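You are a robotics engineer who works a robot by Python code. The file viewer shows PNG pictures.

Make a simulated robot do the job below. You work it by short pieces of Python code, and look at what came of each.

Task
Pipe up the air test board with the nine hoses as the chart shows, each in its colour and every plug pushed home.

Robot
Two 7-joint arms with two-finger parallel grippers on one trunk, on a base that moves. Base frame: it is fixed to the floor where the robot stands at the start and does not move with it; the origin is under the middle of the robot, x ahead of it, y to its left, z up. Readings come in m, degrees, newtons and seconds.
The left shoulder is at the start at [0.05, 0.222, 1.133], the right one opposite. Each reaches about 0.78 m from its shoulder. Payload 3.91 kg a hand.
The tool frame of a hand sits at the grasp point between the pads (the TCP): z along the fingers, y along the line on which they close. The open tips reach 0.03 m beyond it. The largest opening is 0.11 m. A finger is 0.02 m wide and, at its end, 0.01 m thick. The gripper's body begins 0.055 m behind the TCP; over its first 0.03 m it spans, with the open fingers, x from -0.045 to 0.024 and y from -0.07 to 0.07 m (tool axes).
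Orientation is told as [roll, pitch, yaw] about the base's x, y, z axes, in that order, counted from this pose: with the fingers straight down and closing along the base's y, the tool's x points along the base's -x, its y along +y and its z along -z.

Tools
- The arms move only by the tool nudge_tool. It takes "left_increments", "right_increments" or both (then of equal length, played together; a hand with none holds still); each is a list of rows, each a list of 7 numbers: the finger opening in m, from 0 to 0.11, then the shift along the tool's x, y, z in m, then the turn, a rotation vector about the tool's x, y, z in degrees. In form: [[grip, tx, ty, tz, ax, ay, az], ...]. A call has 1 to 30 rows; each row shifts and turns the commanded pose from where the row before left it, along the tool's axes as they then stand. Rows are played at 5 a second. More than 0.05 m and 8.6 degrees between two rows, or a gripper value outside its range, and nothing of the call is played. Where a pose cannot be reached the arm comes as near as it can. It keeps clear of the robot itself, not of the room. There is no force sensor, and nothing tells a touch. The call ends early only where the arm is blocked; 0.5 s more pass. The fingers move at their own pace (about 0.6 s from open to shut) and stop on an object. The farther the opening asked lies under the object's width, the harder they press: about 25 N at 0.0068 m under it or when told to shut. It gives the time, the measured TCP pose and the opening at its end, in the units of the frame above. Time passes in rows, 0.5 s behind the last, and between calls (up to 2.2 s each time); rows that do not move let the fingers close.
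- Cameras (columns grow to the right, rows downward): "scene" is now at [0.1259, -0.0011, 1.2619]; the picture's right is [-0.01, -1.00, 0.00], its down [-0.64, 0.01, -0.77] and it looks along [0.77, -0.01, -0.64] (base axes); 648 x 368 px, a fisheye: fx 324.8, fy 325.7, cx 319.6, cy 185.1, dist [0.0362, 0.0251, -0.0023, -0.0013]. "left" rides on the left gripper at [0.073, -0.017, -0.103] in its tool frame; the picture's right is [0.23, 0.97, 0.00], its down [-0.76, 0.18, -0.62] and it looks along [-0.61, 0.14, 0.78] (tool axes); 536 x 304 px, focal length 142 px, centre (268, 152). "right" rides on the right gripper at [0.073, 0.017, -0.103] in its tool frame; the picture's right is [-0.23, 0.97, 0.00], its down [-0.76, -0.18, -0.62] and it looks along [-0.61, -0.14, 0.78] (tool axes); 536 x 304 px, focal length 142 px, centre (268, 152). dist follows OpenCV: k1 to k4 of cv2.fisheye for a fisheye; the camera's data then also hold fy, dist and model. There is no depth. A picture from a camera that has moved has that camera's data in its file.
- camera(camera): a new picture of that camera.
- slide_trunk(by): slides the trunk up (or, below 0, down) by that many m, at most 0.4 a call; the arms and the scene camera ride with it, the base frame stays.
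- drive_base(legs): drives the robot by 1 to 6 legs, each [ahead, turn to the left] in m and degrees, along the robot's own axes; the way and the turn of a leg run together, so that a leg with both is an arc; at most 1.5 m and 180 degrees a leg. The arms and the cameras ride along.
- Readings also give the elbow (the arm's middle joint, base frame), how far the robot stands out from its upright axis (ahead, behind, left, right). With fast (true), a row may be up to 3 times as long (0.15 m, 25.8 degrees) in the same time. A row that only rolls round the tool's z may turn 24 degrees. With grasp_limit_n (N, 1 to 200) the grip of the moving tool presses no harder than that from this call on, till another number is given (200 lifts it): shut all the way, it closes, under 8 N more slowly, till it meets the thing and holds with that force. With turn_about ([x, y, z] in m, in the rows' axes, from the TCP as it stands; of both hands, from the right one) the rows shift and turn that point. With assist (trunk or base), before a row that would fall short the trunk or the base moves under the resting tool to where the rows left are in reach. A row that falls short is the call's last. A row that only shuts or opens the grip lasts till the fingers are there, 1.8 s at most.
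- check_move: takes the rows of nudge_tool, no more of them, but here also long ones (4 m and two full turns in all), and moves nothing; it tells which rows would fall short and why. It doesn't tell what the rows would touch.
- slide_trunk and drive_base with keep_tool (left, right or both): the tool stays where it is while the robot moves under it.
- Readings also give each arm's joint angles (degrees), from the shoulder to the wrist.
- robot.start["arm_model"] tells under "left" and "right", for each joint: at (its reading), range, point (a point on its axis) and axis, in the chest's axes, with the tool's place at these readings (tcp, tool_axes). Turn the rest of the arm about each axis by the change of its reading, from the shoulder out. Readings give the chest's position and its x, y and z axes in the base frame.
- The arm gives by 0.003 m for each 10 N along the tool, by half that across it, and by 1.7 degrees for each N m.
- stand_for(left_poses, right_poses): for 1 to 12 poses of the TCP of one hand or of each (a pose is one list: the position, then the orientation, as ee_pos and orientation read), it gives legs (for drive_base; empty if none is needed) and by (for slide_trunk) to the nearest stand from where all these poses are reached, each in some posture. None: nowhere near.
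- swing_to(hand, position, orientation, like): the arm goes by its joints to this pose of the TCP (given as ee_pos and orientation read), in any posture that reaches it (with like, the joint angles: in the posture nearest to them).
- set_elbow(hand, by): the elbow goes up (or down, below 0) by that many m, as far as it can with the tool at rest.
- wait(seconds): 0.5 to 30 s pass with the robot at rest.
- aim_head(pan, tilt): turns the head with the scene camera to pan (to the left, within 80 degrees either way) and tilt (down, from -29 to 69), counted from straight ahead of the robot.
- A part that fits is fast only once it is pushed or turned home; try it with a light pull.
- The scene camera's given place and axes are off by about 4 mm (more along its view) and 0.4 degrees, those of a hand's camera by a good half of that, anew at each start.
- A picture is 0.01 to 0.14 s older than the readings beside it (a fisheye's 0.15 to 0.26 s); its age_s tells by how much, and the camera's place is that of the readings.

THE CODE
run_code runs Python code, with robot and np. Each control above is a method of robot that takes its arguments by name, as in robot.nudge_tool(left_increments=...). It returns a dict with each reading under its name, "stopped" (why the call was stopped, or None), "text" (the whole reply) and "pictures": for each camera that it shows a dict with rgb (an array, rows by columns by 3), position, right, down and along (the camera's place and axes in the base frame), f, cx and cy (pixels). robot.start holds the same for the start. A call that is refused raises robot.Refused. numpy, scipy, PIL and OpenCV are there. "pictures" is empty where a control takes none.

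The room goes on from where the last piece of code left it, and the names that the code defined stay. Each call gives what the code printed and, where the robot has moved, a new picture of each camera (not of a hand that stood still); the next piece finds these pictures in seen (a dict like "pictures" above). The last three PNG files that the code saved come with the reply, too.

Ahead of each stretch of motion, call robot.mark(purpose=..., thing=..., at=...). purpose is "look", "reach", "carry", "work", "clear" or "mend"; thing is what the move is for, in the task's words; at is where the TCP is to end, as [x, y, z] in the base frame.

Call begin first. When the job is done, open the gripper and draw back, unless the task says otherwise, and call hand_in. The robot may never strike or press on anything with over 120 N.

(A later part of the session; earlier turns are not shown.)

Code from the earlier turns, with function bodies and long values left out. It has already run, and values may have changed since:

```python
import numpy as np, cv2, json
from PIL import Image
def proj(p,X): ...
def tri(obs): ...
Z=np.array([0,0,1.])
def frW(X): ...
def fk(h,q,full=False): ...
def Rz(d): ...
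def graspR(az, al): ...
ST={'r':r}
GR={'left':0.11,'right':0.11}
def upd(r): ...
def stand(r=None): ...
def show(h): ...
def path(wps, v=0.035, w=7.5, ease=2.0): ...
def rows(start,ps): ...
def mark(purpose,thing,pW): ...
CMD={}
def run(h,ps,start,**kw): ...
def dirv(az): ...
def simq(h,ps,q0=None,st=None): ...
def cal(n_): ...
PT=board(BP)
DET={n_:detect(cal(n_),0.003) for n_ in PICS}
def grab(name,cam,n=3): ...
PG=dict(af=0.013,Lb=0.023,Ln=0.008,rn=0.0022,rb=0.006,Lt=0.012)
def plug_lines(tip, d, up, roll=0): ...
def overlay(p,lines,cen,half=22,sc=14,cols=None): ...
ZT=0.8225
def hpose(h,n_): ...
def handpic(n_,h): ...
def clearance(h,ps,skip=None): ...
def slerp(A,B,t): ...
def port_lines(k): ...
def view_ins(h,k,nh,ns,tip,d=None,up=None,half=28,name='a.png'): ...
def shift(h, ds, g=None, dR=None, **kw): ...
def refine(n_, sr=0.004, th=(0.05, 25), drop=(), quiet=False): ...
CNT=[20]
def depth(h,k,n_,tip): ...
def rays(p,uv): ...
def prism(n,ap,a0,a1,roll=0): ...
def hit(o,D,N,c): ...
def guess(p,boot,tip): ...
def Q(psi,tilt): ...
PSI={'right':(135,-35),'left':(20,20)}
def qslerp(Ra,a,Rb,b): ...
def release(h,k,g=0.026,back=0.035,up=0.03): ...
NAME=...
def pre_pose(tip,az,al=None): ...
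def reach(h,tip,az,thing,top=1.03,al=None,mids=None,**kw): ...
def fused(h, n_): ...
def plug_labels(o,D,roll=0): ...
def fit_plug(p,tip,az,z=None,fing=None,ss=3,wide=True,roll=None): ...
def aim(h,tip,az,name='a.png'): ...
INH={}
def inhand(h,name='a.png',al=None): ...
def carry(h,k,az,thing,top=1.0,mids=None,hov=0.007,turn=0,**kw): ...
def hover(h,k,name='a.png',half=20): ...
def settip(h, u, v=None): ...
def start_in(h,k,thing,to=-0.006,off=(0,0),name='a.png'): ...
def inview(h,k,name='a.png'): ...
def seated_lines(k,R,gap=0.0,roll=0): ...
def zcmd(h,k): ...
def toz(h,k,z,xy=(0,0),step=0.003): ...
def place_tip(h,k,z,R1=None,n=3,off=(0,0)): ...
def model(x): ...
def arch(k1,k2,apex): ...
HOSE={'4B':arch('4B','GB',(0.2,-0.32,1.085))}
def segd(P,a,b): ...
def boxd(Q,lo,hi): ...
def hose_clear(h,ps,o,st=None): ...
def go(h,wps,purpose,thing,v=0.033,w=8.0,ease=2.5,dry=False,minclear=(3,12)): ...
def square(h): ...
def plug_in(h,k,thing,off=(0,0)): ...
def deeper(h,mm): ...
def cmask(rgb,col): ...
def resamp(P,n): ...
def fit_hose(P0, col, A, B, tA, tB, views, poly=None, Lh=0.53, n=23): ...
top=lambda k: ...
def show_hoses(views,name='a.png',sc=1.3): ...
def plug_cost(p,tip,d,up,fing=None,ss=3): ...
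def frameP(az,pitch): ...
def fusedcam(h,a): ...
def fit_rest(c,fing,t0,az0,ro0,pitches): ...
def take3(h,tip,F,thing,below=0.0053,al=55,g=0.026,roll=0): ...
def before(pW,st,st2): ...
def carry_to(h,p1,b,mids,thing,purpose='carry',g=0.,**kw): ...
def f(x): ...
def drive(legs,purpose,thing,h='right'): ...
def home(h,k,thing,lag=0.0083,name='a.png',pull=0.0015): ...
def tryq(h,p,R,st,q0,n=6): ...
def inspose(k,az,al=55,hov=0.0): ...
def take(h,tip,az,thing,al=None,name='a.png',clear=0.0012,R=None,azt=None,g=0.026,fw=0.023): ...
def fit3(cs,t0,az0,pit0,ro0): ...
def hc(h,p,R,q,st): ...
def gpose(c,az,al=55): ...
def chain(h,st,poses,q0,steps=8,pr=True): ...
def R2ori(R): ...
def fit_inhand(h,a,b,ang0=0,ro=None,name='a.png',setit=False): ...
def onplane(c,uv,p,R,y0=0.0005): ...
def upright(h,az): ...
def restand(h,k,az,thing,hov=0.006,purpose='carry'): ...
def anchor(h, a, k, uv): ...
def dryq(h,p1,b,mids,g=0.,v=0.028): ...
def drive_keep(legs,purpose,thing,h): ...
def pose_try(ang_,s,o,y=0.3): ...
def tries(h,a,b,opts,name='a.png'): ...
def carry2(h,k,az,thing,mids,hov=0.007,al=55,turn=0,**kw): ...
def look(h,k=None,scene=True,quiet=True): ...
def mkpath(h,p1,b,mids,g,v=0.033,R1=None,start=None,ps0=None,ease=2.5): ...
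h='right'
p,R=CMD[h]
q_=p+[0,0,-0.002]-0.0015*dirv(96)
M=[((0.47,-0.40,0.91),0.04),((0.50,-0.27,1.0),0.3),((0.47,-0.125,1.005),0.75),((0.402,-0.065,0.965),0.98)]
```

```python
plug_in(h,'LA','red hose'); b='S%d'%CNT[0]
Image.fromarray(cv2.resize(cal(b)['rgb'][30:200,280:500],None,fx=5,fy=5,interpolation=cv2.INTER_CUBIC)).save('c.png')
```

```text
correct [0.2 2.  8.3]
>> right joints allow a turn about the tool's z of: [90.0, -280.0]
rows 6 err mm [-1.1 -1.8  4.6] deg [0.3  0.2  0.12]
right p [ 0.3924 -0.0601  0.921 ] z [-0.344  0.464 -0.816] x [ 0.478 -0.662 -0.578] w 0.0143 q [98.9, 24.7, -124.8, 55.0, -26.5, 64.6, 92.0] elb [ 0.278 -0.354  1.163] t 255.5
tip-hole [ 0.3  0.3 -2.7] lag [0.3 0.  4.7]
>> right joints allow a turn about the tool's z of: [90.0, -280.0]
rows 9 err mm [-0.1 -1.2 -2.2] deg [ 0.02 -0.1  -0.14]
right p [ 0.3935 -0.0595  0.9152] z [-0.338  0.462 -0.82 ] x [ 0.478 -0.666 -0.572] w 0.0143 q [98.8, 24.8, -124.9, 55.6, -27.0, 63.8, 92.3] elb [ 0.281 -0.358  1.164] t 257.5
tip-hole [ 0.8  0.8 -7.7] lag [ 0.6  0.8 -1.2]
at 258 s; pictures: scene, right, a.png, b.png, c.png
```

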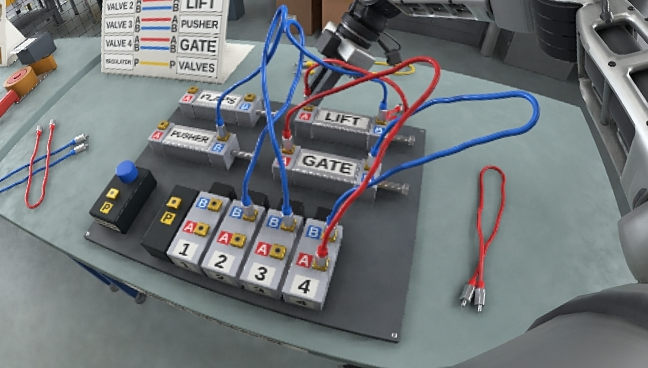

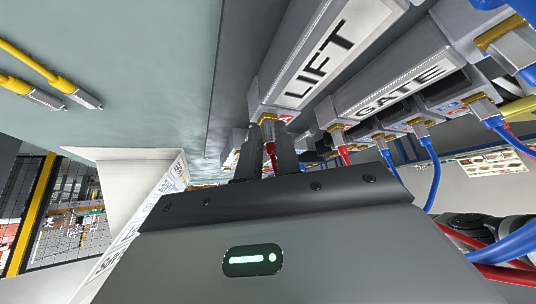

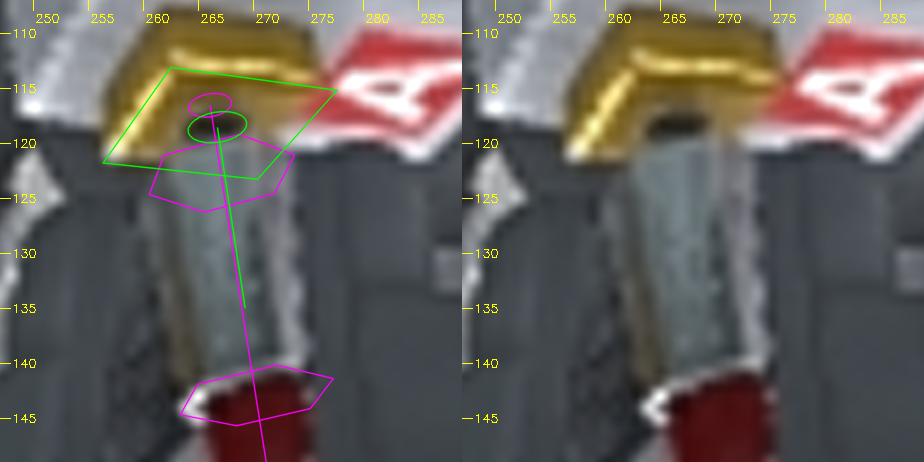

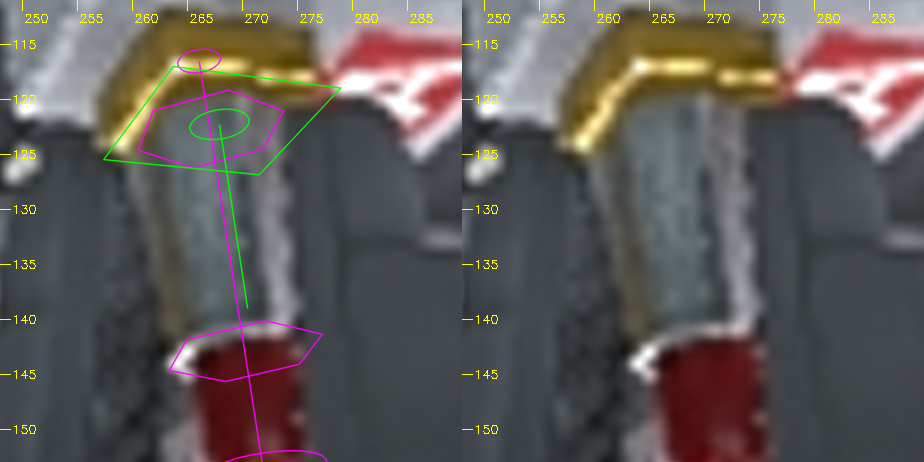

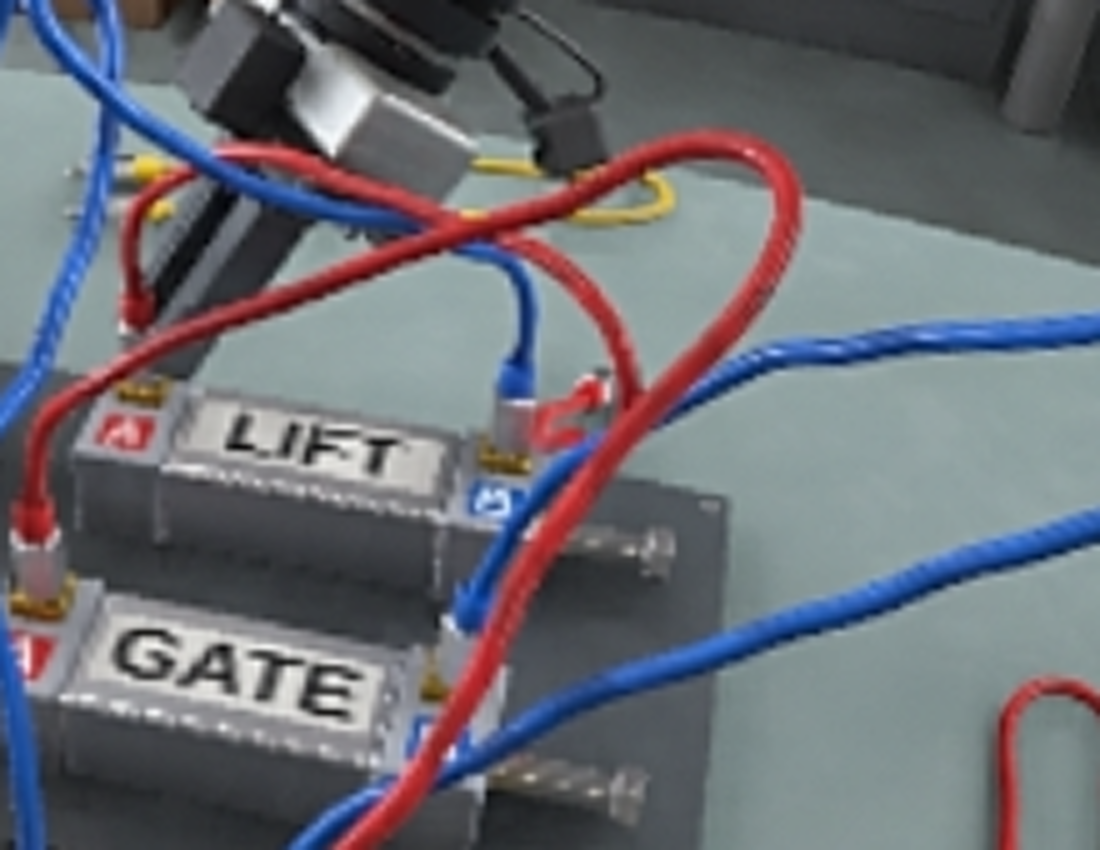

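```python
grab('Rx','right',6); refine('Rx',0.006,(0.09,15),drop=('hLA',)); c=cal('Rx')
ims=[overlay(c,seated_lines('LA',CMD[h][1],gap=g,roll=5),PT['hLA']+[0,0,0.012],18,13) for g in (0,0.001)]+[overlay(c,[],PT['hLA']+[0,0,0.012],18,13)]
Image.fromarray(np.hstack(ims)).save('a.png')
def gapfit(c,k,fing=None,rolls=range(0,60,10)):
    X=PT['h'+k]; up=c['position']-X; up[2]=0; up/=np.linalg.norm(up); t0=X+[0,0,-PG['Ln']]; cf=plug_cost(c,t0-[0,0,-0.004],-Z,up,fing); G=np.array([-Z,np.cross(up,-Z),up]).T
    ro=min(rolls,key=lambda r:cf(t0,G,r)); return ro,[(g,round(cf(t0+[0,0,g*1e-3],G,ro),2)) for g in (-1,-0.5,0,0.5,1,1.5,2)]
p,R=hpose(h,'Rx'); print(gapfit(c,'LA',(p,R,0.0143))); print(gapfit(c,'GA'))
```

```text
Rx [-1.1 -0.3  1.2] [-0.   -0.09 -0.07] {'h1A': [2.5, -0.6], 'l3B': [-0.2, 0.0], 'lGA': [-0.6, -0.1], 'lLA': [0.1, 0.1], 'hVP': [1.2, 0.3]}
(40, [(-1, np.float64(25.86)), (-0.5, np.float64(25.05)), (0, np.float64(24.36)), (0.5, np.float64(23.56)), (1, np.float64(23.39)), (1.5, np.float64(23.64)), (2, np.float64(24.14))])
(10, [(-1, np.float64(29.67)), (-0.5, np.float64(28.78)), (0, np.float64(27.75)), (0.5, np.float64(26.98)), (1, np.float64(26.59)), (1.5, np.float64(26.42)), (2, np.float64(26.53))])
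at 258 s; pictures: a.png
```

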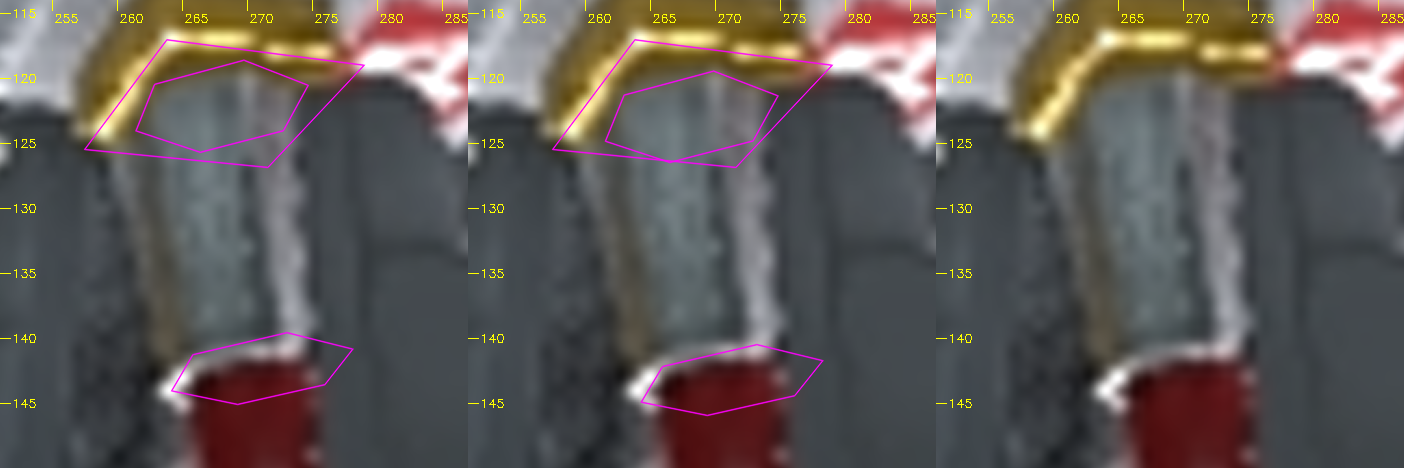

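```python
release(h,'LA',up=0.04); a,b=look(h); CMD[h]=fused(h,a)[:2]; print(a,b,list(DET.get(a,{})))
Image.fromarray(cv2.resize(cal(b)['rgb'][30:200,280:500],None,fx=5,fy=5,interpolation=cv2.INTER_CUBIC)).save('c.png')
grab('Lx','left',3); refine('Lx',0.006,(0.09,15),quiet=True); Image.fromarray(cv2.resize(cal('Lx')['rgb'][120:304,360:536],None,fx=5,fy=5,interpolation=cv2.INTER_CUBIC)).save('b.png')
```

```text
>> right joints allow a turn about the tool's z of: [80.0, -280.0]
rows 5 err mm [ 0.1 -0.6 -0.3] deg [ 0.07 -0.17 -0.29]
right p [ 0.4056 -0.0751  0.9858] z [-0.335  0.463 -0.82 ] x [ 0.477 -0.667 -0.572] w 0.0262 q [105.9, 27.1, -123.9, 55.4, -27.1, 71.4, 95.0] elb [ 0.275 -0.368  1.197] t 259.2
R93 S93 ['h1A', 'h1B', 'h2A', 'l2B', 'l3A', 'l3B', 'hFB', 'lFB', 'lLA', 'hVP']
at 259 s; pictures: scene, right, c.png, b.png
```

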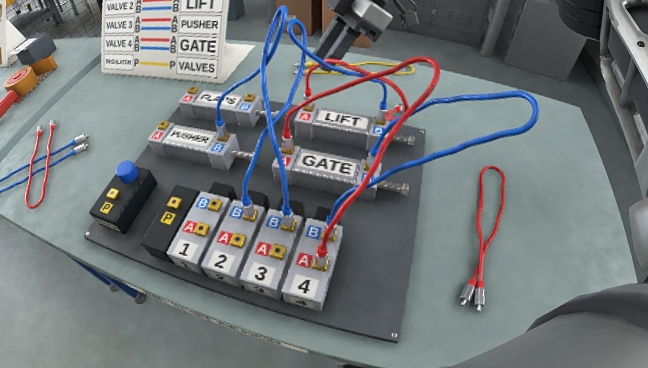

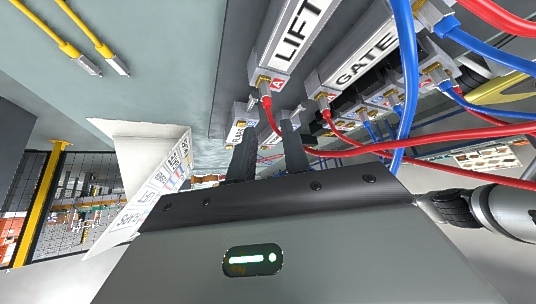

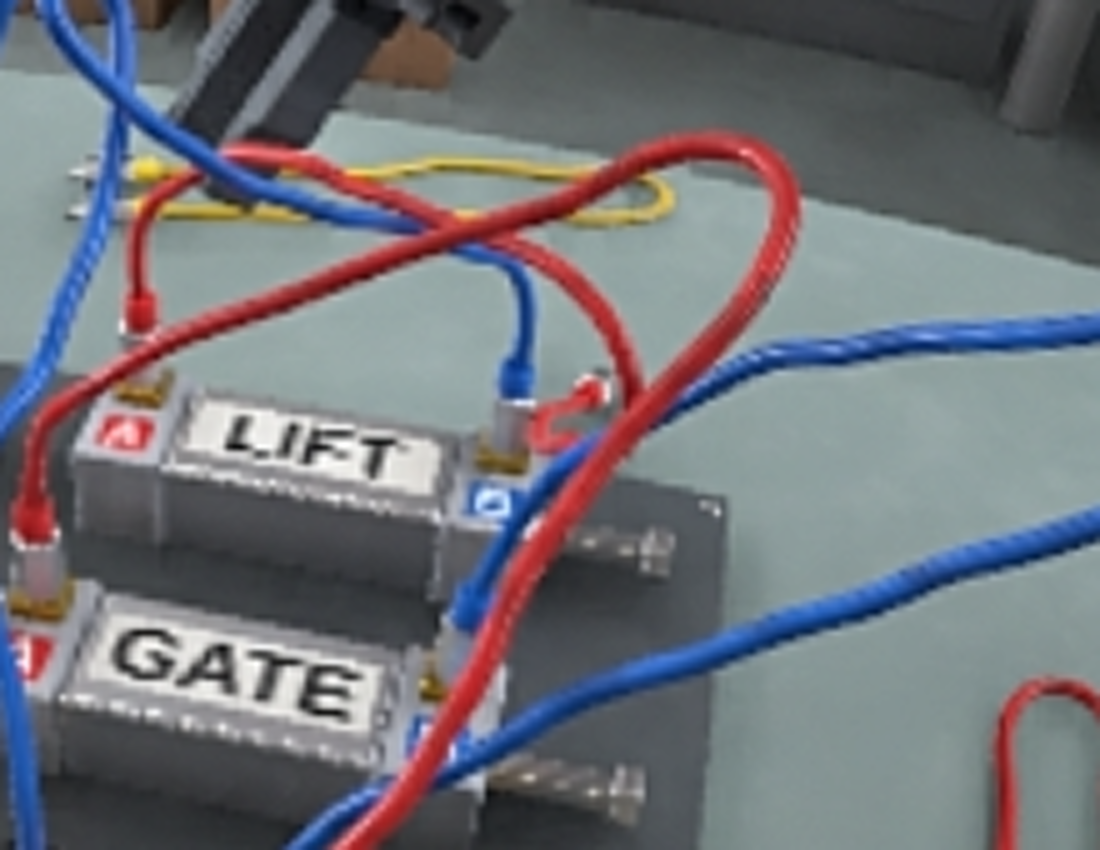

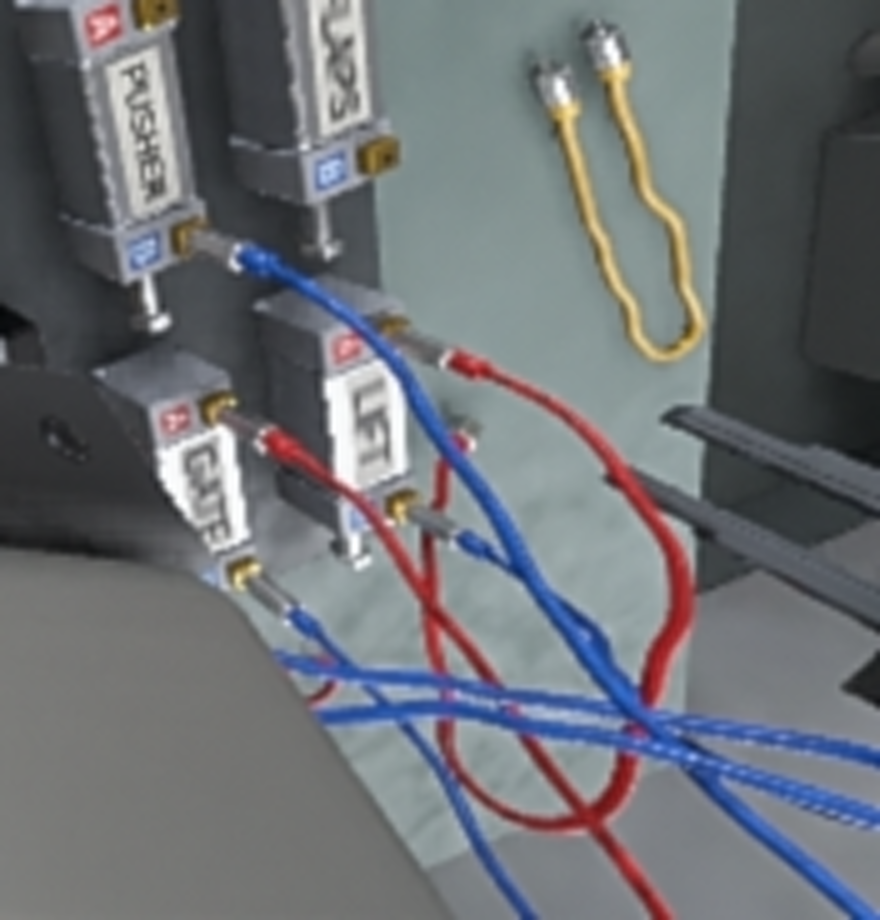

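```python
cS,cL,cR=cal('S93'),cal('Lx'),cal('R93')
B,e=tri([(cS,(280+590/5-.5,30+392/5-.5)),(cL,(360+460/5-.5,120+443/5-.5))]); print(B,e)
T,e=tri([(cS,(280+608/5-.5,30+378/5-.5)),(cL,(360+470/5-.5,120+425/5-.5))]); print(T,e)
polyS=np.array([(135,295),(138,215),(185,178),(240,152),(290,158),(370,190),(470,230),(550,265),(610,330),(635,395),(610,430),(555,445),(535,425),(570,402)],float)/5+[279.5,29.5]
P0=np.array([top('LA'),(0.375,-0.047,0.96),(0.34,-0.08,0.995),(0.31,-0.14,1.01),(0.30,-0.19,0.99),(0.33,-0.21,0.95),(0.39,-0.205,0.9),(0.45,-0.2,0.86),B])
P=fit_hose(P0,'r',top('LA'),B,Z,-frameP(-10,15)[:,0],[cS,cL,cR],(cS,polyS)); HOSE['LA']=P; print(P[::3].round(3).tolist())
show_hoses([cS,cL,cR],'a.png',1.12)
Image.fromarray(np.hstack([overlay(cS,[],B,14,16),overlay(cL,[],B,14,16)])).save('b.png')
```

```text
[ 0.474  -0.2025  0.8386] [[0.0, 0.0], [0.0, 0.0]]
[ 0.5005 -0.2095  0.8265] [[-0.0, 0.4], [0.4, 0.1]]
[[0.382, -0.043, 0.916], [0.375, -0.05, 0.955], [0.362, -0.074, 0.984], [0.343, -0.105, 1.002], [0.313, -0.129, 1.014], [0.284, -0.152, 1.028], [0.276, -0.187, 1.021], [0.293, -0.204, 0.989], [0.317, -0.209, 0.957], [0.342, -0.207, 0.926], [0.37, -0.198, 0.897], [0.401, -0.196, 0.871], [0.436, -0.198, 0.851], [0.474, -0.202, 0.839]]
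at 259 s; pictures: a.png, b.png
```

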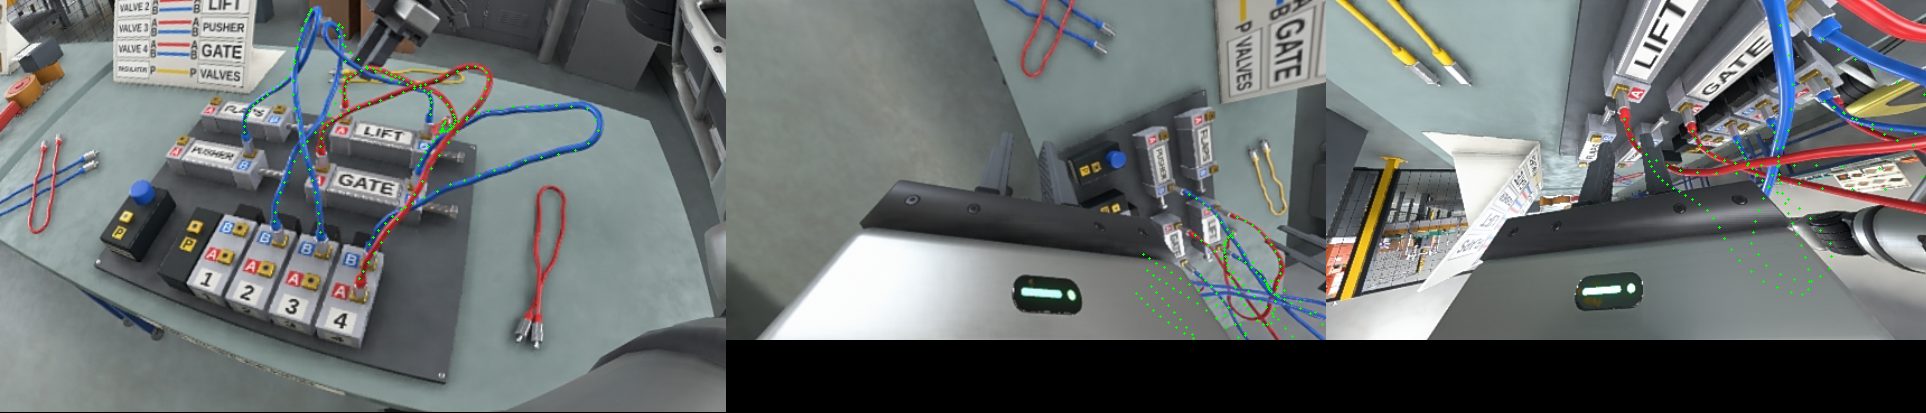

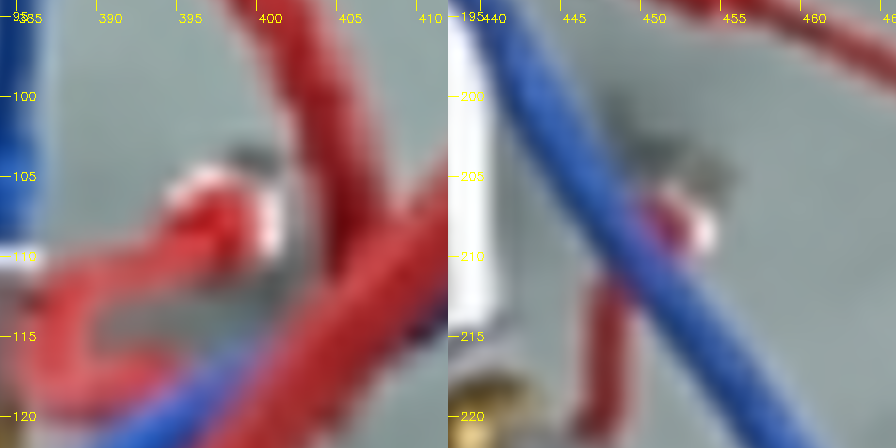

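```python
h='right'; azp,pit=-15,22; F1=frameP(azp,pit); tip2=B+0.038*F1[:,0]; print(tip2)
def gp3(tip,azp,pit,azt,al,below=0.0065):
    F1=frameP(azp,pit); F2=frameP(azt,pit); tv=tip-0.024*F1[:,0]+0.024*F2[:,0]; gR=F2@graspR(0,al); return tv-0.023*F2[:,0]-below*F2[:,2]-gR@[-0.01,0,0.03],gR
HLA=HOSE['LA']; s=stand()
for azt in (-15,0,10):
  for al in (42,47,52):
    gP,gR=gp3(tip2,azp,pit,azt,al); HOSE['LA']=HLA[:30]
    q,e=tryq(h,gP,gR,s,[95,55,-115,80,50,-55,-110]); print(azt,al,q.round(0),round(e,4),clearance(h,[(gP,gR,0)]).ravel(),hc(h,gP,gR,q,s))
HOSE.pop('LA')
for z in (1.135,1.23):
    s[3]=z; print('trunk',z)
    chain(h,s,[('g',gp3(tip2,azp,pit,0,47),(0,25)),('up',(np.array([0.45,-0.15,1.08]),graspR(-40,0)),(-40,0)),('over',(np.array([0.32,0.02,1.12]),graspR(-95,-30)),(-95,-30)),('front',(np.array([0.15,0.02,1.09]),graspR(-150,-35)),(-150,-35)),('2A15',inspose('2A',15,47,hov=-0.008),(-165,-43)),('2A-5',inspose('2A',-5,47,hov=-0.008),(-185,-43))],[95,55,-115,80,50,-55,-110],steps=10)
HOSE['LA']=HLA
```

```text
[ 0.508  -0.2116  0.8243]
-15 42 [  88.   40. -105.   74.   72.  -71.  -95.] 0.0001 [ 4 62] (29, 50, array([ 0.2823, -0.4287,  1.1159]))
-15 47 [  87.   40. -105.   78.   65.  -72.  -89.] 0.0001 [ 4 35] (16, 33, array([ 0.2819, -0.4315,  1.1144]))
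-15 52 [  87.   40. -106.   82.   59.  -73.  -84.] 0.0001 [ 4 -5] (2, 15, array([ 0.2817, -0.4323,  1.1129]))
0 42 [  89.   43. -106.   77.   73.  -65. -109.] 0.0001 [ 4 43] (30, 54, array([ 0.2803, -0.4448,  1.1206]))
0 47 [  88.   44. -107.   82.   66.  -64. -103.] 0.0001 [ 4 35] (17, 39, array([ 0.279 , -0.4519,  1.1193]))
0 52 [  88.   45. -108.   87.   58.  -64.  -96.] 0.0001 [ 4 -5] (3, 25, array([ 0.2778, -0.4572,  1.1172]))
10 42 [  89.   45. -107.   79.   75.  -61. -120.] 0.0001 [ 4 43] (23, 60, array([ 0.2787, -0.4541,  1.123 ]))
10 47 [  89.   46. -108.   84.   67.  -59. -113.] 0.0001 [4 3] (10, 48, array([ 0.2765, -0.4639,  1.122 ]))
10 52 [  89.   48. -109.   88.   59.  -58. -106.] 0.0001 [ 4 -5] (0, 38, array([ 0.2744, -0.4719,  1.1198]))
trunk 1.135
   g [88, 44, -107, 82, 65, -64, -102] e 0.1 hand 17 arm 39 elb [ 0.28 -0.45  1.12]
   up [105, 28, -91, 53, 97, -102, -84] e 0.0 hand 104 arm 56 elb [ 0.27 -0.37  1.21]
   over [107, 24, -87, 78, 103, -73, 0] e 0.1 hand 50 arm 56 elb [ 0.27 -0.35  1.22]
   front [116, 5, -91, 106, 81, -90, 101] e 0.1 hand 30 arm 79 elb [ 0.22 -0.27  1.27]
   2A15 [98, -13, -111, 118, 62, -102, 147] e 0.2 hand 41 arm 46 elb [ 0.19 -0.18  1.17]
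   2A-5 [97, -18, -110, 105, 75, -106, 157] e 0.1 hand 42 arm 40 elb [ 0.17 -0.16  1.16]
trunk 1.23
   g [77, 38, -109, 72, 60, -54, -99] e 0.1 hand 17 arm 39 elb [ 0.28 -0.43  1.17]
   up [94, 31, -89, 60, 92, -94, -81] e 0.0 hand 104 arm 113 elb [ 0.28 -0.39  1.25]
   over [96, 27, -88, 84, 93, -65, 3] e 0.0 hand 50 arm 112 elb [ 0.28 -0.36  1.26]
   front [102, 4, -96, 110, 65, -91, 107] e 0.1 hand 30 arm 111 elb [ 0.24 -0.25  1.29]
   2A15 [78, -12, -120, 109, 43, -104, 144] e 0.1 hand 41 arm 53 elb [ 0.19 -0.19  1.16]
   2A-5 [76, -17, -117, 96, 55, -109, 155] e 0.0 hand 42 arm 43 elb [ 0.17 -0.17  1.16]
at 259 s; pictures: none, as the robot has not moved
```

```python
def swingsim(h,q1,n=14,q0=None):
    qa=np.array(ST['r'][h+'_joint angles'] if q0 is None else q0); s=stand(); ps=[];o=[]
    for t in np.linspace(0,1,n):
        q=qa+(q1-qa)*t; p,R=fk(h,q); ps.append((Rz(s[2])@p+[s[0],s[1],s[3]],Rz(s[2])@R,0.026)); o.append((q,0))
    print([p.round(2).tolist() for p,R,g in ps[::2]]); print('clear',clearance(h,ps).min(1)); print([hc(h,p,R,q,s)[:2] for (p,R,g),(q,e) in zip(ps,o)])
gP,gR=gp3(tip2,azp,pit,-8,45); pre=gP-0.035*gR[:,2]+[0,0,0.012]
for up_ in (0.06,0.12):
    pS=pre+[0.02,-0.01,up_]; q,e=tryq(h,pS,gR,stand(),[95,42,-107,78,68,-75,-100],2); print(pS,q.round(0),e); swingsim(h,q)
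```

```text
[ 0.489  -0.2134  0.9627] [  98.   45. -101.   81.   74.  -79. -104.] 7.639995322843023e-05
[[0.41, -0.07, 0.99], [0.43, -0.01, 1.03], [0.48, 0.01, 1.07], [0.54, -0.02, 1.09], [0.58, -0.07, 1.07], [0.58, -0.13, 1.03], [0.53, -0.19, 0.98]]
clear [53 97]
[(10, 50), (28, 51), (43, 52), (58, 53), (72, 55), (83, 57), (91, 58), (101, 61), (110, 63), (103, 65), (95, 68), (98, 70), (97, 73), (75, 76)]
[ 0.489  -0.2134  1.0227] [ 104.   44.  -99.   80.   77.  -86. -107.] 5.4083144519529695e-05
[[0.41, -0.07, 0.99], [0.44, -0.01, 1.04], [0.49, 0.01, 1.1], [0.55, -0.02, 1.13], [0.59, -0.07, 1.12], [0.58, -0.13, 1.08], [0.53, -0.19, 1.04]]
clear [75 97]
[(10, 50), (35, 52), (52, 54), (75, 56), (95, 58), (107, 61), (118, 63), (127, 66), (134, 68), (135, 71), (130, 74), (126, 76), (121, 79), (111, 82)]
at 259 s; pictures: none, as the robot has not moved
```

```python
def swing(h,p,R,q,b,purpose,thing):
    mark(purpose,thing,p); r=upd(robot.swing_to(hand=h,position=[float(x) for x in frW(p)],orientation=[float(x) for x in R2ori(R)],like=[float(x) for x in q])); show(h); CMD[h]=(np.array(p),R); PSI[h]=b; return r
pS=pre+[0.02,-0.01,0.06]; q,e=tryq(h,pS,gR,stand(),[95,42,-107,78,68,-75,-100],2)
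swing(h,pS,gR,q,(-8,23),'reach','red hose')
a,b=look(h); c,p,R=fusedcam(h,a); print(a,b,list(DET.get(a,{})))
F1=frameP(azp,pit); L=plug_lines(tip2,F1[:,0],F1[:,2],0)
Image.fromarray(np.hstack([overlay(c,L,tip2-0.025*F1[:,0],22,12),overlay(c,[],tip2-0.025*F1[:,0],22,12)])).save('a.png')
```

```text
right p [ 0.4874 -0.2127  0.9638] z [ 0.385 -0.056 -0.921] x [ 0.912 -0.127  0.389] w 0.0262 q [96.2, 44.6, -98.3, 80.7, 72.7, -80.8, -104.3] elb [ 0.28  -0.454  1.151] t 264.2
R94 S94 ['hFA', 'lFA']
at 264 s; pictures: scene, right, a.png
```

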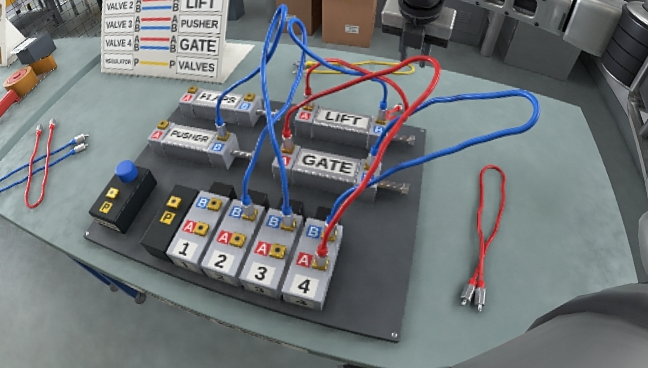

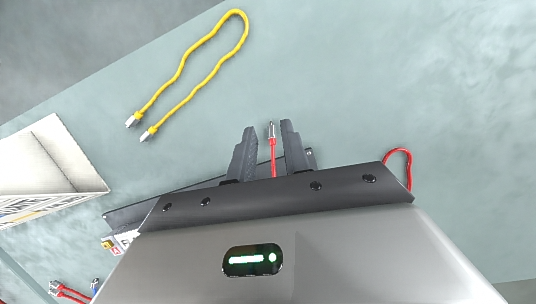

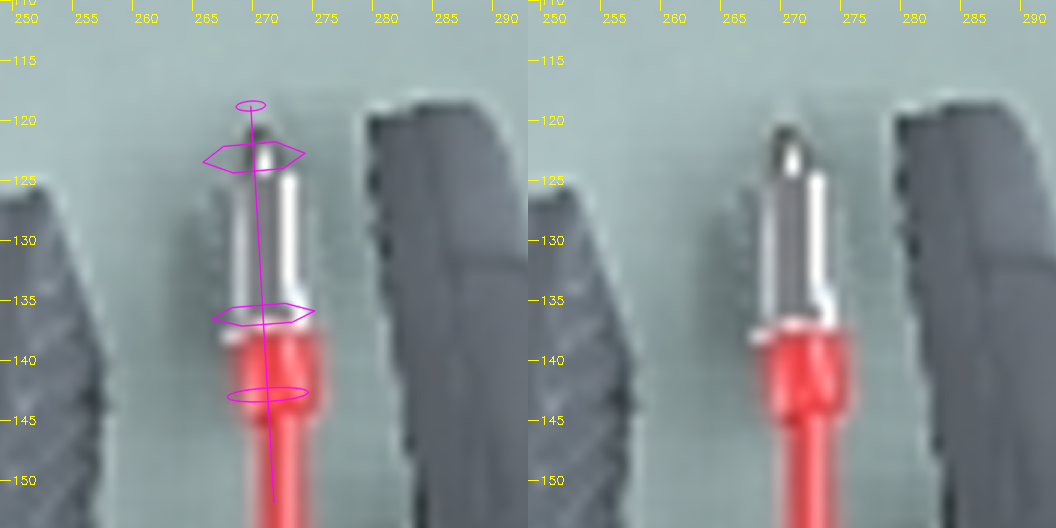

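```python
CMD[h]=(p,R); cS=cal(b); c94=c
B2,e=tri([(c,(271.6,141)),(cS,(397.8,107.5)),(cal('Lx'),(451.5,208.1))]); print(B2,e)
out=fit_rest(c,None,tip2-0.004*dirv(-15),-14,0,(10,15,20,25))
t=out[2][1]; azp=np.degrees(np.arctan2(out[2][2][1,0],out[2][2][0,0]))
gP,gR=gp3(t,azp,20,-10,46); pre=gP-0.033*gR[:,2]+[0,0,0.008]
if go(h,[(p,R,0.026),(pre,gR,0.026)],'reach','red hose',v=0.022,ease=2):
    PSI[h]=(-10,26); a,b=look(h); c,p,R=fusedcam(h,a); CMD[h]=(p,R); print(a,b,list(DET.get(a,{})))
    out=fit_rest(c,(p,R,0.026),t,azp,0,(10,15,20,25))
    ims=[overlay(c,plug_lines(o[1],o[2][:,0],o[2][:,2],-o[3]),o[1]-0.025*o[2][:,0],24,9) for o in out[1:]]+[overlay(c,[],out[2][1]-0.025*out[2][2][:,0],24,9)]
    Image.fromarray(np.hstack(ims)).save('a.png')
```

```text
[ 0.4723 -0.2023  0.8395] [[-0.3, -0.4], [-0.3, 0.0], [-0.1, 0.3]]
10 12.37 [ 0.5061 -0.2128  0.8286] -16.1 -1
15 12.22 [ 0.5055 -0.2127  0.8279] -15.8 -1
20 12.43 [ 0.5048 -0.2114  0.8273] -13.7 4
25 12.37 [ 0.5037 -0.211   0.8266] -13.1 4
rows 6 clear [44 10] [5 5] sim end [ 86.  44. -96.  87.  62. -79. -93.] max err 0.0
to hoses: hand [70, 46, 22] arm [73, 57, 34]
NOT RUN: every row is in reach
at 264 s; pictures: scene
```

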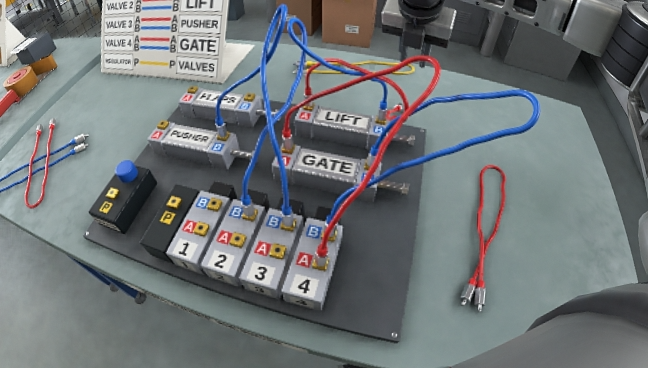

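```python
gP,gR=gp3(t,azp,20,-10,44); pre=gP+[0,0,0.032]; print(clearance(h,[(gP,gR,0)]).ravel())
if go(h,[(p,R,0.026),(pre,gR,0.026)],'reach','red hose',v=0.022,ease=2):
    PSI[h]=(-10,24); a,b=look(h); c,p,R=fusedcam(h,a); CMD[h]=(p,R); print(a,b,list(DET.get(a,{})))
    out=fit_rest(c,(p,R,0.026),t,azp,0,(15,20,25))
    ims=[overlay(c,plug_lines(o[1],o[2][:,0],o[2][:,2],-o[3]),o[1]-0.025*o[2][:,0],24,9) for o in out]+[overlay(c,[],out[1][1]-0.025*out[1][2][:,0],24,9)]
    Image.fromarray(np.hstack(ims)).save('a.png')
```

```text
[ 7 38]
rows 6 clear [39 70] [5 5] sim end [ 86.  43. -96.  82.  64. -77. -97.] max err 0.0
to hoses: hand [71, 53, 28] arm [73, 64, 48]
>> right joints allow a turn about the tool's z of: [280.0, -80.0]
rows 6 err mm [2.1 0.1 0.7] deg [0.2  0.07 0.13]
right p [ 0.4807 -0.2052  0.8932] z [ 0.4   -0.067 -0.914] x [ 0.901 -0.158  0.405] w 0.0262 q [88.6, 42.8, -100.1, 80.9, 66.5, -74.7, -96.8] elb [ 0.279 -0.445  1.122] t 265.7
no marks
R95 S95 []
15 12.78 [ 0.5059 -0.2131  0.8279] -15.6 -4
20 12.61 [ 0.5057 -0.2119  0.8273] -14.0 2
25 12.39 [ 0.5046 -0.211   0.8266] -12.8 5
at 266 s; pictures: scene, right, a.png
```

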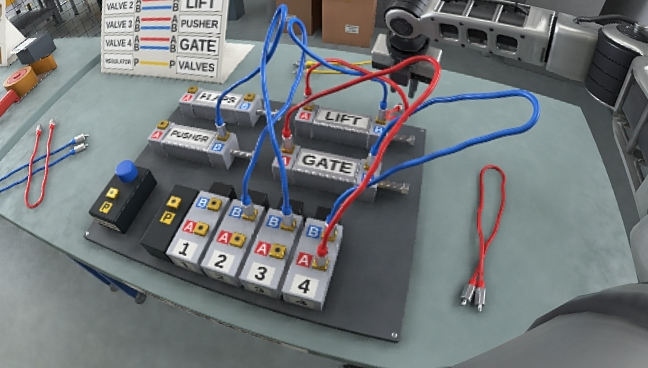

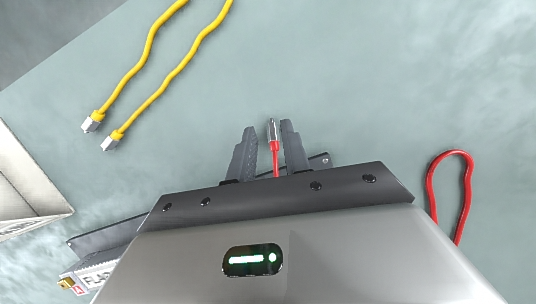

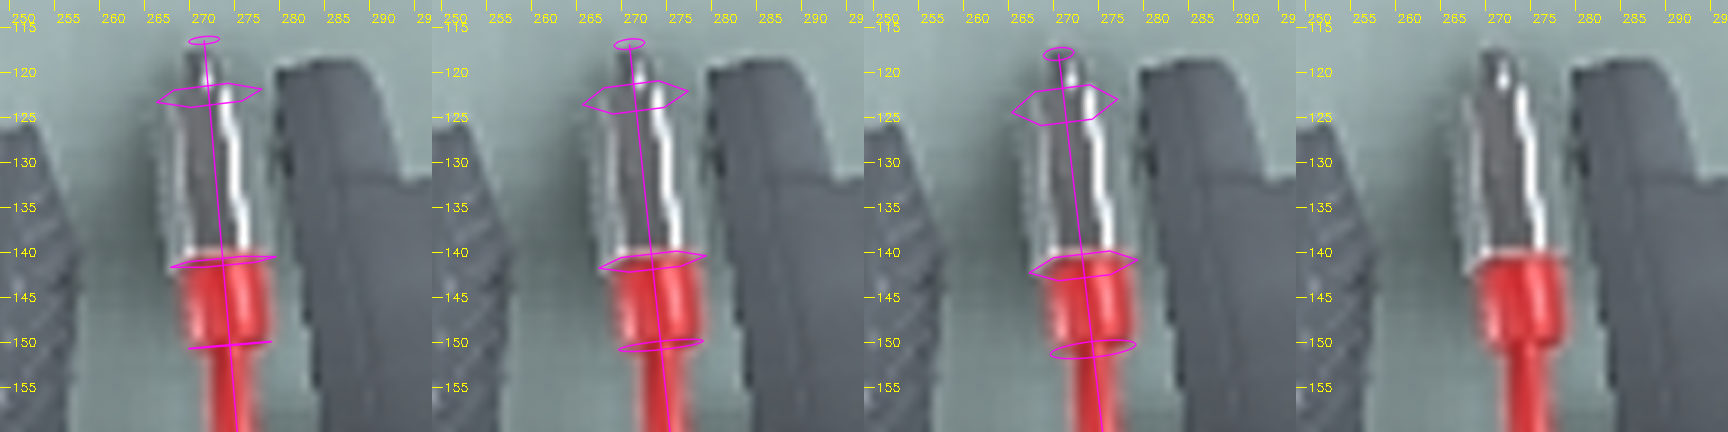

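```python
def take3(h,tip,F,thing,below=0.0065,al=55,g=0.026,roll=0,fw=0.023,back=0.005):
    p0,R0_=CMD[h]; gR=F@graspR(0,al); gP=tip-fw*F[:,0]-below*F[:,2]-gR@[-0.01,0,0.03]
    wps=[(p0,R0_,GR[h]),(gP+[0,0,0.012]-back*F[:,0],gR,g),(gP,gR,g)]; ps=path(wps,v=0.013,ease=2); ps+=[ps[-1],(gP,gR,0.0)]
    cl=clearance(h,ps).min(1); tx=robot.check_move(**{h+'_increments':rows(wps[0],ps)})['text']; print('clear',cl)
    if 'every row is in reach' not in tx or cl[0]<0 or cl[1]<5: print('NOT RUN',tx); return
    mark('reach',thing,gP); run(h,ps,wps[0]); az=np.degrees(np.arctan2(F[1,0],F[0,0])); PSI[h]=(PSI[h][0]+(az-PSI[h][0]+180)%360-180,al)
    a,_=look(h,scene=False); c,p,R=fusedcam(h,a); p=(p+gP)/2
    INH[h]=dict(tip=R.T@(tip-p),d=R.T@F[:,0],up=R.T@F[:,2],roll=roll,pic=a); I=INH[h]; I['tip'][1]=0.0005; I['d'][1]=0
    hp=handpic(a,h); cf=plug_cost(hp,I['tip'],I['d'],I['up'],(np.zeros(3),np.eye(3),ST['r'][h+'_gripper_width'])); G=np.array([I['d'],np.cross(I['up'],I['d']),I['up']]).T
    co,s_,y_,ro=min((cf(I['tip']+s_*1e-3*I['d']+[0,y_*1e-3,0],G,ro),s_,y_,ro) for s_ in np.arange(-5,5.1,0.5) for y_ in(-0.5,0,0.5) for ro in ((roll,) if abs(ST['r'][h+'_gripper_width']-0.0141)<0.0006 else (30,)))
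    I['tip']=I['tip']+s_*1e-3*I['d']+[0,y_*1e-3,0]; I['roll']=ro; print('in hand',(I['tip']*1e3).round(1),I['d'].round(3),'slid',s_,y_,ro,'px',proj(hp,I['tip']).round(1),'corner',round(((p+R@[-0.01,0,0.03])[2]-ZT)*1e3,1))
    L=plug_lines(I['tip'],I['d'],I['up'],-ro)
    Image.fromarray(np.hstack([overlay(hp,L,I['tip']-0.022*I['d'],26,10),overlay(hp,[],I['tip']-0.022*I['d'],26,10)])).save('a.png')
take3(h,np.array([0.5052,-0.2116,0.8268]),frameP(-13,22),'red hose',below=0.007,al=46,fw=0.0255,back=0.001)
```

```text
clear [ 7 39]
>> right joints allow a turn about the tool's z of: [330.0, -80.0]
rows 7 err mm [-1.  -0.4  0.1] deg [-0.2  -0.06 -0.03]
right p [ 0.4756 -0.2054  0.8614] z [ 0.397 -0.095 -0.913] x [ 0.89  -0.205  0.408] w 0.0143 q [85.2, 41.5, -101.0, 80.0, 63.9, -73.5, -91.7] elb [ 0.281 -0.439  1.107] t 267.4
no marks
in hand [12.8  1.  43.4] [0.693 0.    0.721] slid -0.5 0.5 0 px [266.1 115. ] corner 7.4
at 267 s; pictures: scene, right, a.png
```

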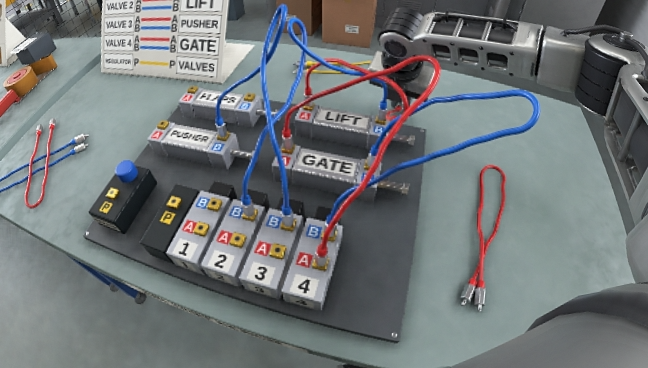

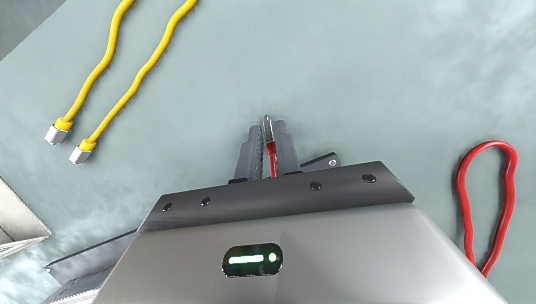

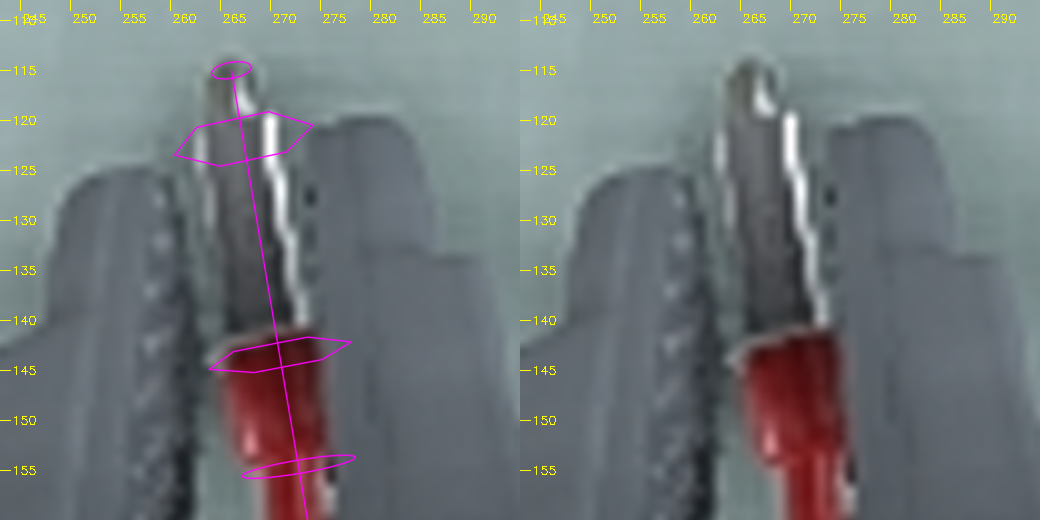

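```python
INH[h]['tip']=INH[h]['tip']+0.0006*INH[h]['d']; HLA=HOSE.pop('LA',HLA)
def carry3(h,k,az,thing,mids,al=55,turn=0,hov=0.007,**kw):
    p0,R0_=CMD[h]; ps_=PSI[h]; PSI[h]=(ps_[0],al); R1=upright(h,az); PSI[h]=ps_; p1=PT['h'+k]+[0,0,hov]-R1@INH[h]['tip']
    wps=[(p0,R0_,0.)]+[(np.array(m,float) if len(m)==3 else p1+[0,0,m[0]],R0_ if b is None else R1 if b==1 else graspR(*b),0.) for m,b in mids]+[(p1,R1,0.)]; print('end',p1)
    kw.setdefault('v',0.028)
    if kw.get('dry'): o=simq(h,path(wps,v=kw['v'],w=8,ease=3)); print([x[0].round(0).astype(int).tolist() for x in o[::4]+[o[-1]]])
    ok=go(h,wps,'carry',thing+' to '+NAME[k],ease=3,**kw)
    if ok: PSI[h]=(az+180+turn,al-90); return hover(h,k)
M=[((0.483,-0.20,0.93),(-16,20)),((0.46,-0.13,1.07),(-45,0)),((0.35,0.03,1.16),(-90,-25)),((0.20,0.06,1.16),(-130,-35)),((0.10,0.0,1.07),(-160,-40)),((0.076,-0.036,0.975),(-170,-43))]
carry3(h,'2A',10,'red hose',M,al=46,turn=-360,dry=True)
```

```text
end [ 0.0791 -0.0362  0.9276]
[[85, 42, -99, 80, 64, -74, -93], [92, 39, -91, 73, 74, -88, -97], [101, 25, -87, 49, 89, -102, -87], [107, 10, -85, 27, 101, -105, -68], [109, 11, -82, 44, 107, -91, -29], [114, 15, -86, 80, 95, -77, 31], [120, 5, -87, 97, 84, -87, 84], [119, -4, -92, 111, 82, -99, 122], [110, -13, -104, 117, 77, -102, 148], [102, -14, -109, 116, 68, -104, 149]]
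rows 36 clear [12 44] [0 0] sim end [ 102.  -14. -109.  116.   68. -104.  149.] max err 0.0001
to hoses: hand [18, 43, 69, 92, 100, 119, 123, 119, 103, 92, 65, 76, 60, 63, 60, 57, 46, 35] arm [39, 54, 54, 45, 37, 38, 45, 50, 52, 57, 67, 78, 87, 88, 88, 85, 75, 60]
NOT RUN: every row is in reach
at 267 s; pictures: scene
```

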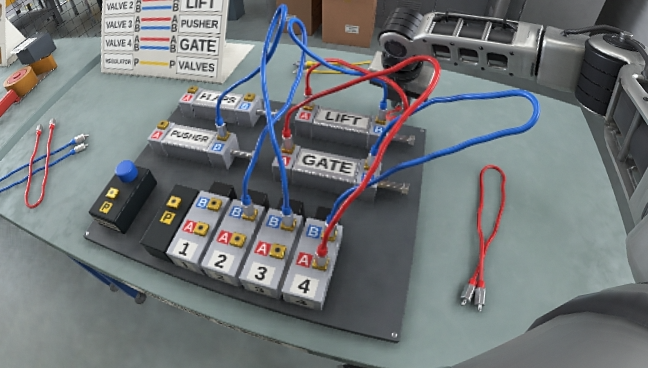

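```python
M=[((0.48,-0.20,0.93),(-16,20)),((0.445,-0.12,1.06),(-48,0)),((0.335,0.025,1.14),(-92,-25)),((0.195,0.055,1.14),(-132,-35)),((0.10,0.0,1.06),(-160,-40)),((0.076,-0.036,0.975),(-170,-43))]
carry3(h,'2A',10,'red hose',M,al=46,turn=-360,v=0.035)
```

```text
end [ 0.0791 -0.0362  0.9276]
rows 30 clear [13 45] [0 0] sim end [ 102.  -14. -109.  116.   69. -104.  149.] max err 0.0001
to hoses: hand [19, 46, 76, 83, 97, 100, 91, 75, 49, 63, 49, 54, 60, 50, 35] arm [40, 57, 50, 38, 34, 39, 44, 49, 58, 68, 80, 83, 84, 77, 61]
>> right joints allow a turn about the tool's z of: [20.0, -140.0]
rows 30 err mm [-1.6  2.4 -2.9] deg [ 0.07 -0.39 -0.15]
right p [ 0.0775 -0.0338  0.9247] z [ 0.688  0.119 -0.716] x [-0.705 -0.122 -0.698] w 0.0143 q [107.9, -16.9, -111.8, 115.2, 72.9, -97.3, 152.0] elb [ 0.166 -0.171  1.208] t 273.9
marks ['h1A', 'l1A', 'h1B', 'l1B', 'h2A', 'l2A', 'l2B', 'h3A', 'l3A', 'l3B', 'l4A', 'l4B', 'hRP', 'lRP', 'hVP', 'lVP']
tip-hole mm [1.6 1.4 5.3] axis [ 0.007 -0.002 -1.   ] hole px resid [0.09 0.12]
at 274 s; pictures: scene, right, a.png
```

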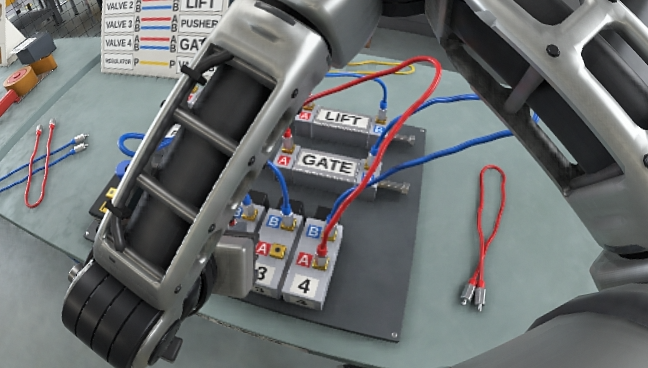

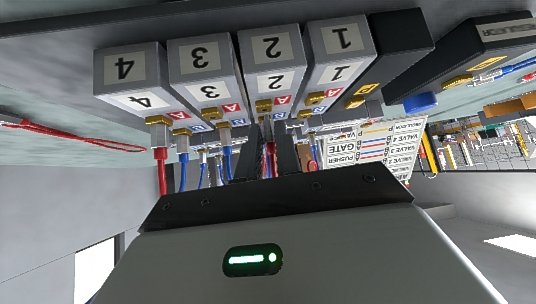

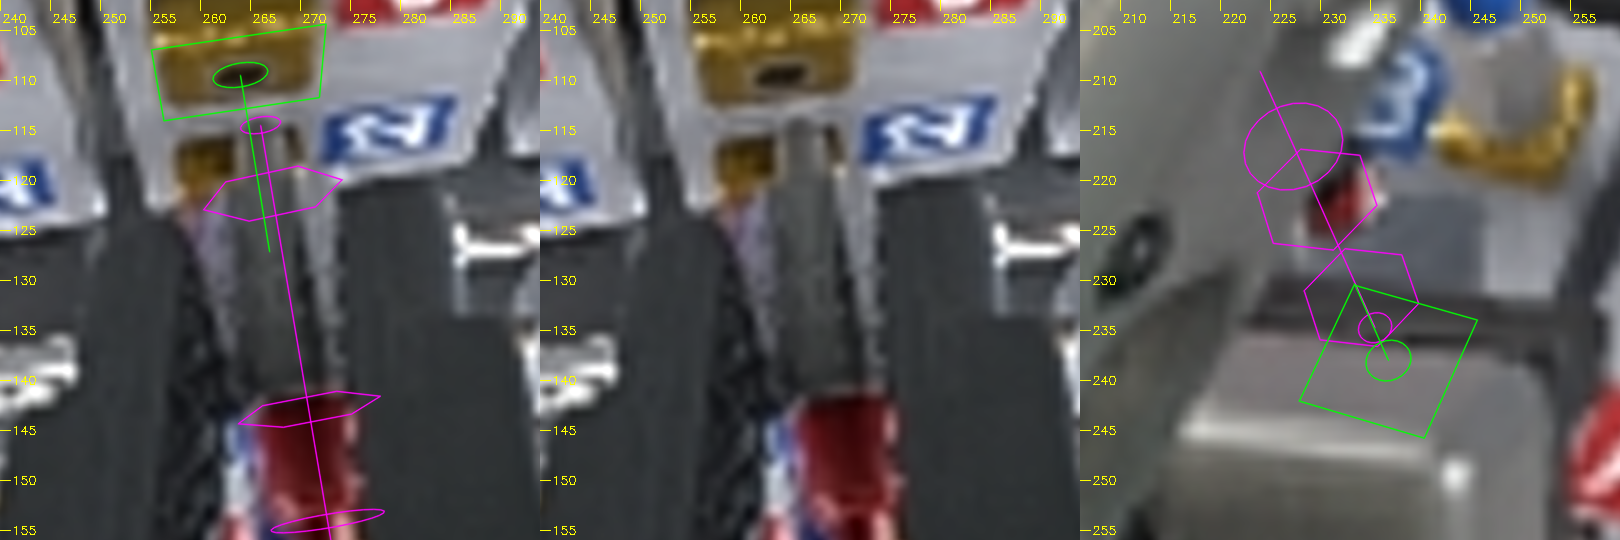

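```python
plug_in(h,'2A','red hose'); grab('Lx','left',3); refine('Lx',0.006,(0.09,15),quiet=True); Image.fromarray(cv2.resize(cal('Lx')['rgb'][60:304,270:536],None,fx=4,fy=4,interpolation=cv2.INTER_CUBIC)).save('c.png')
```

```text
correct [1.6 1.4 5.3]
>> right joints allow a turn about the tool's z of: [20.0, -110.0]
rows 6 err mm [-4. -1.  8.] deg [ 0.52 -1.05 -0.33]
right p [ 0.0748 -0.037   0.921 ] z [ 0.702  0.12  -0.702] x [-0.693 -0.115 -0.712] w 0.0145 q [107.1, -18.0, -112.9, 115.2, 71.8, -97.9, 153.6] elb [ 0.162 -0.169  1.204] t 275.4
tip-hole [ 0.3 -0.1  0.1] lag [-0.5 -0.4  7.2]
DID NOT ENTER
at 275 s; pictures: scene, right, a.png, c.png
```

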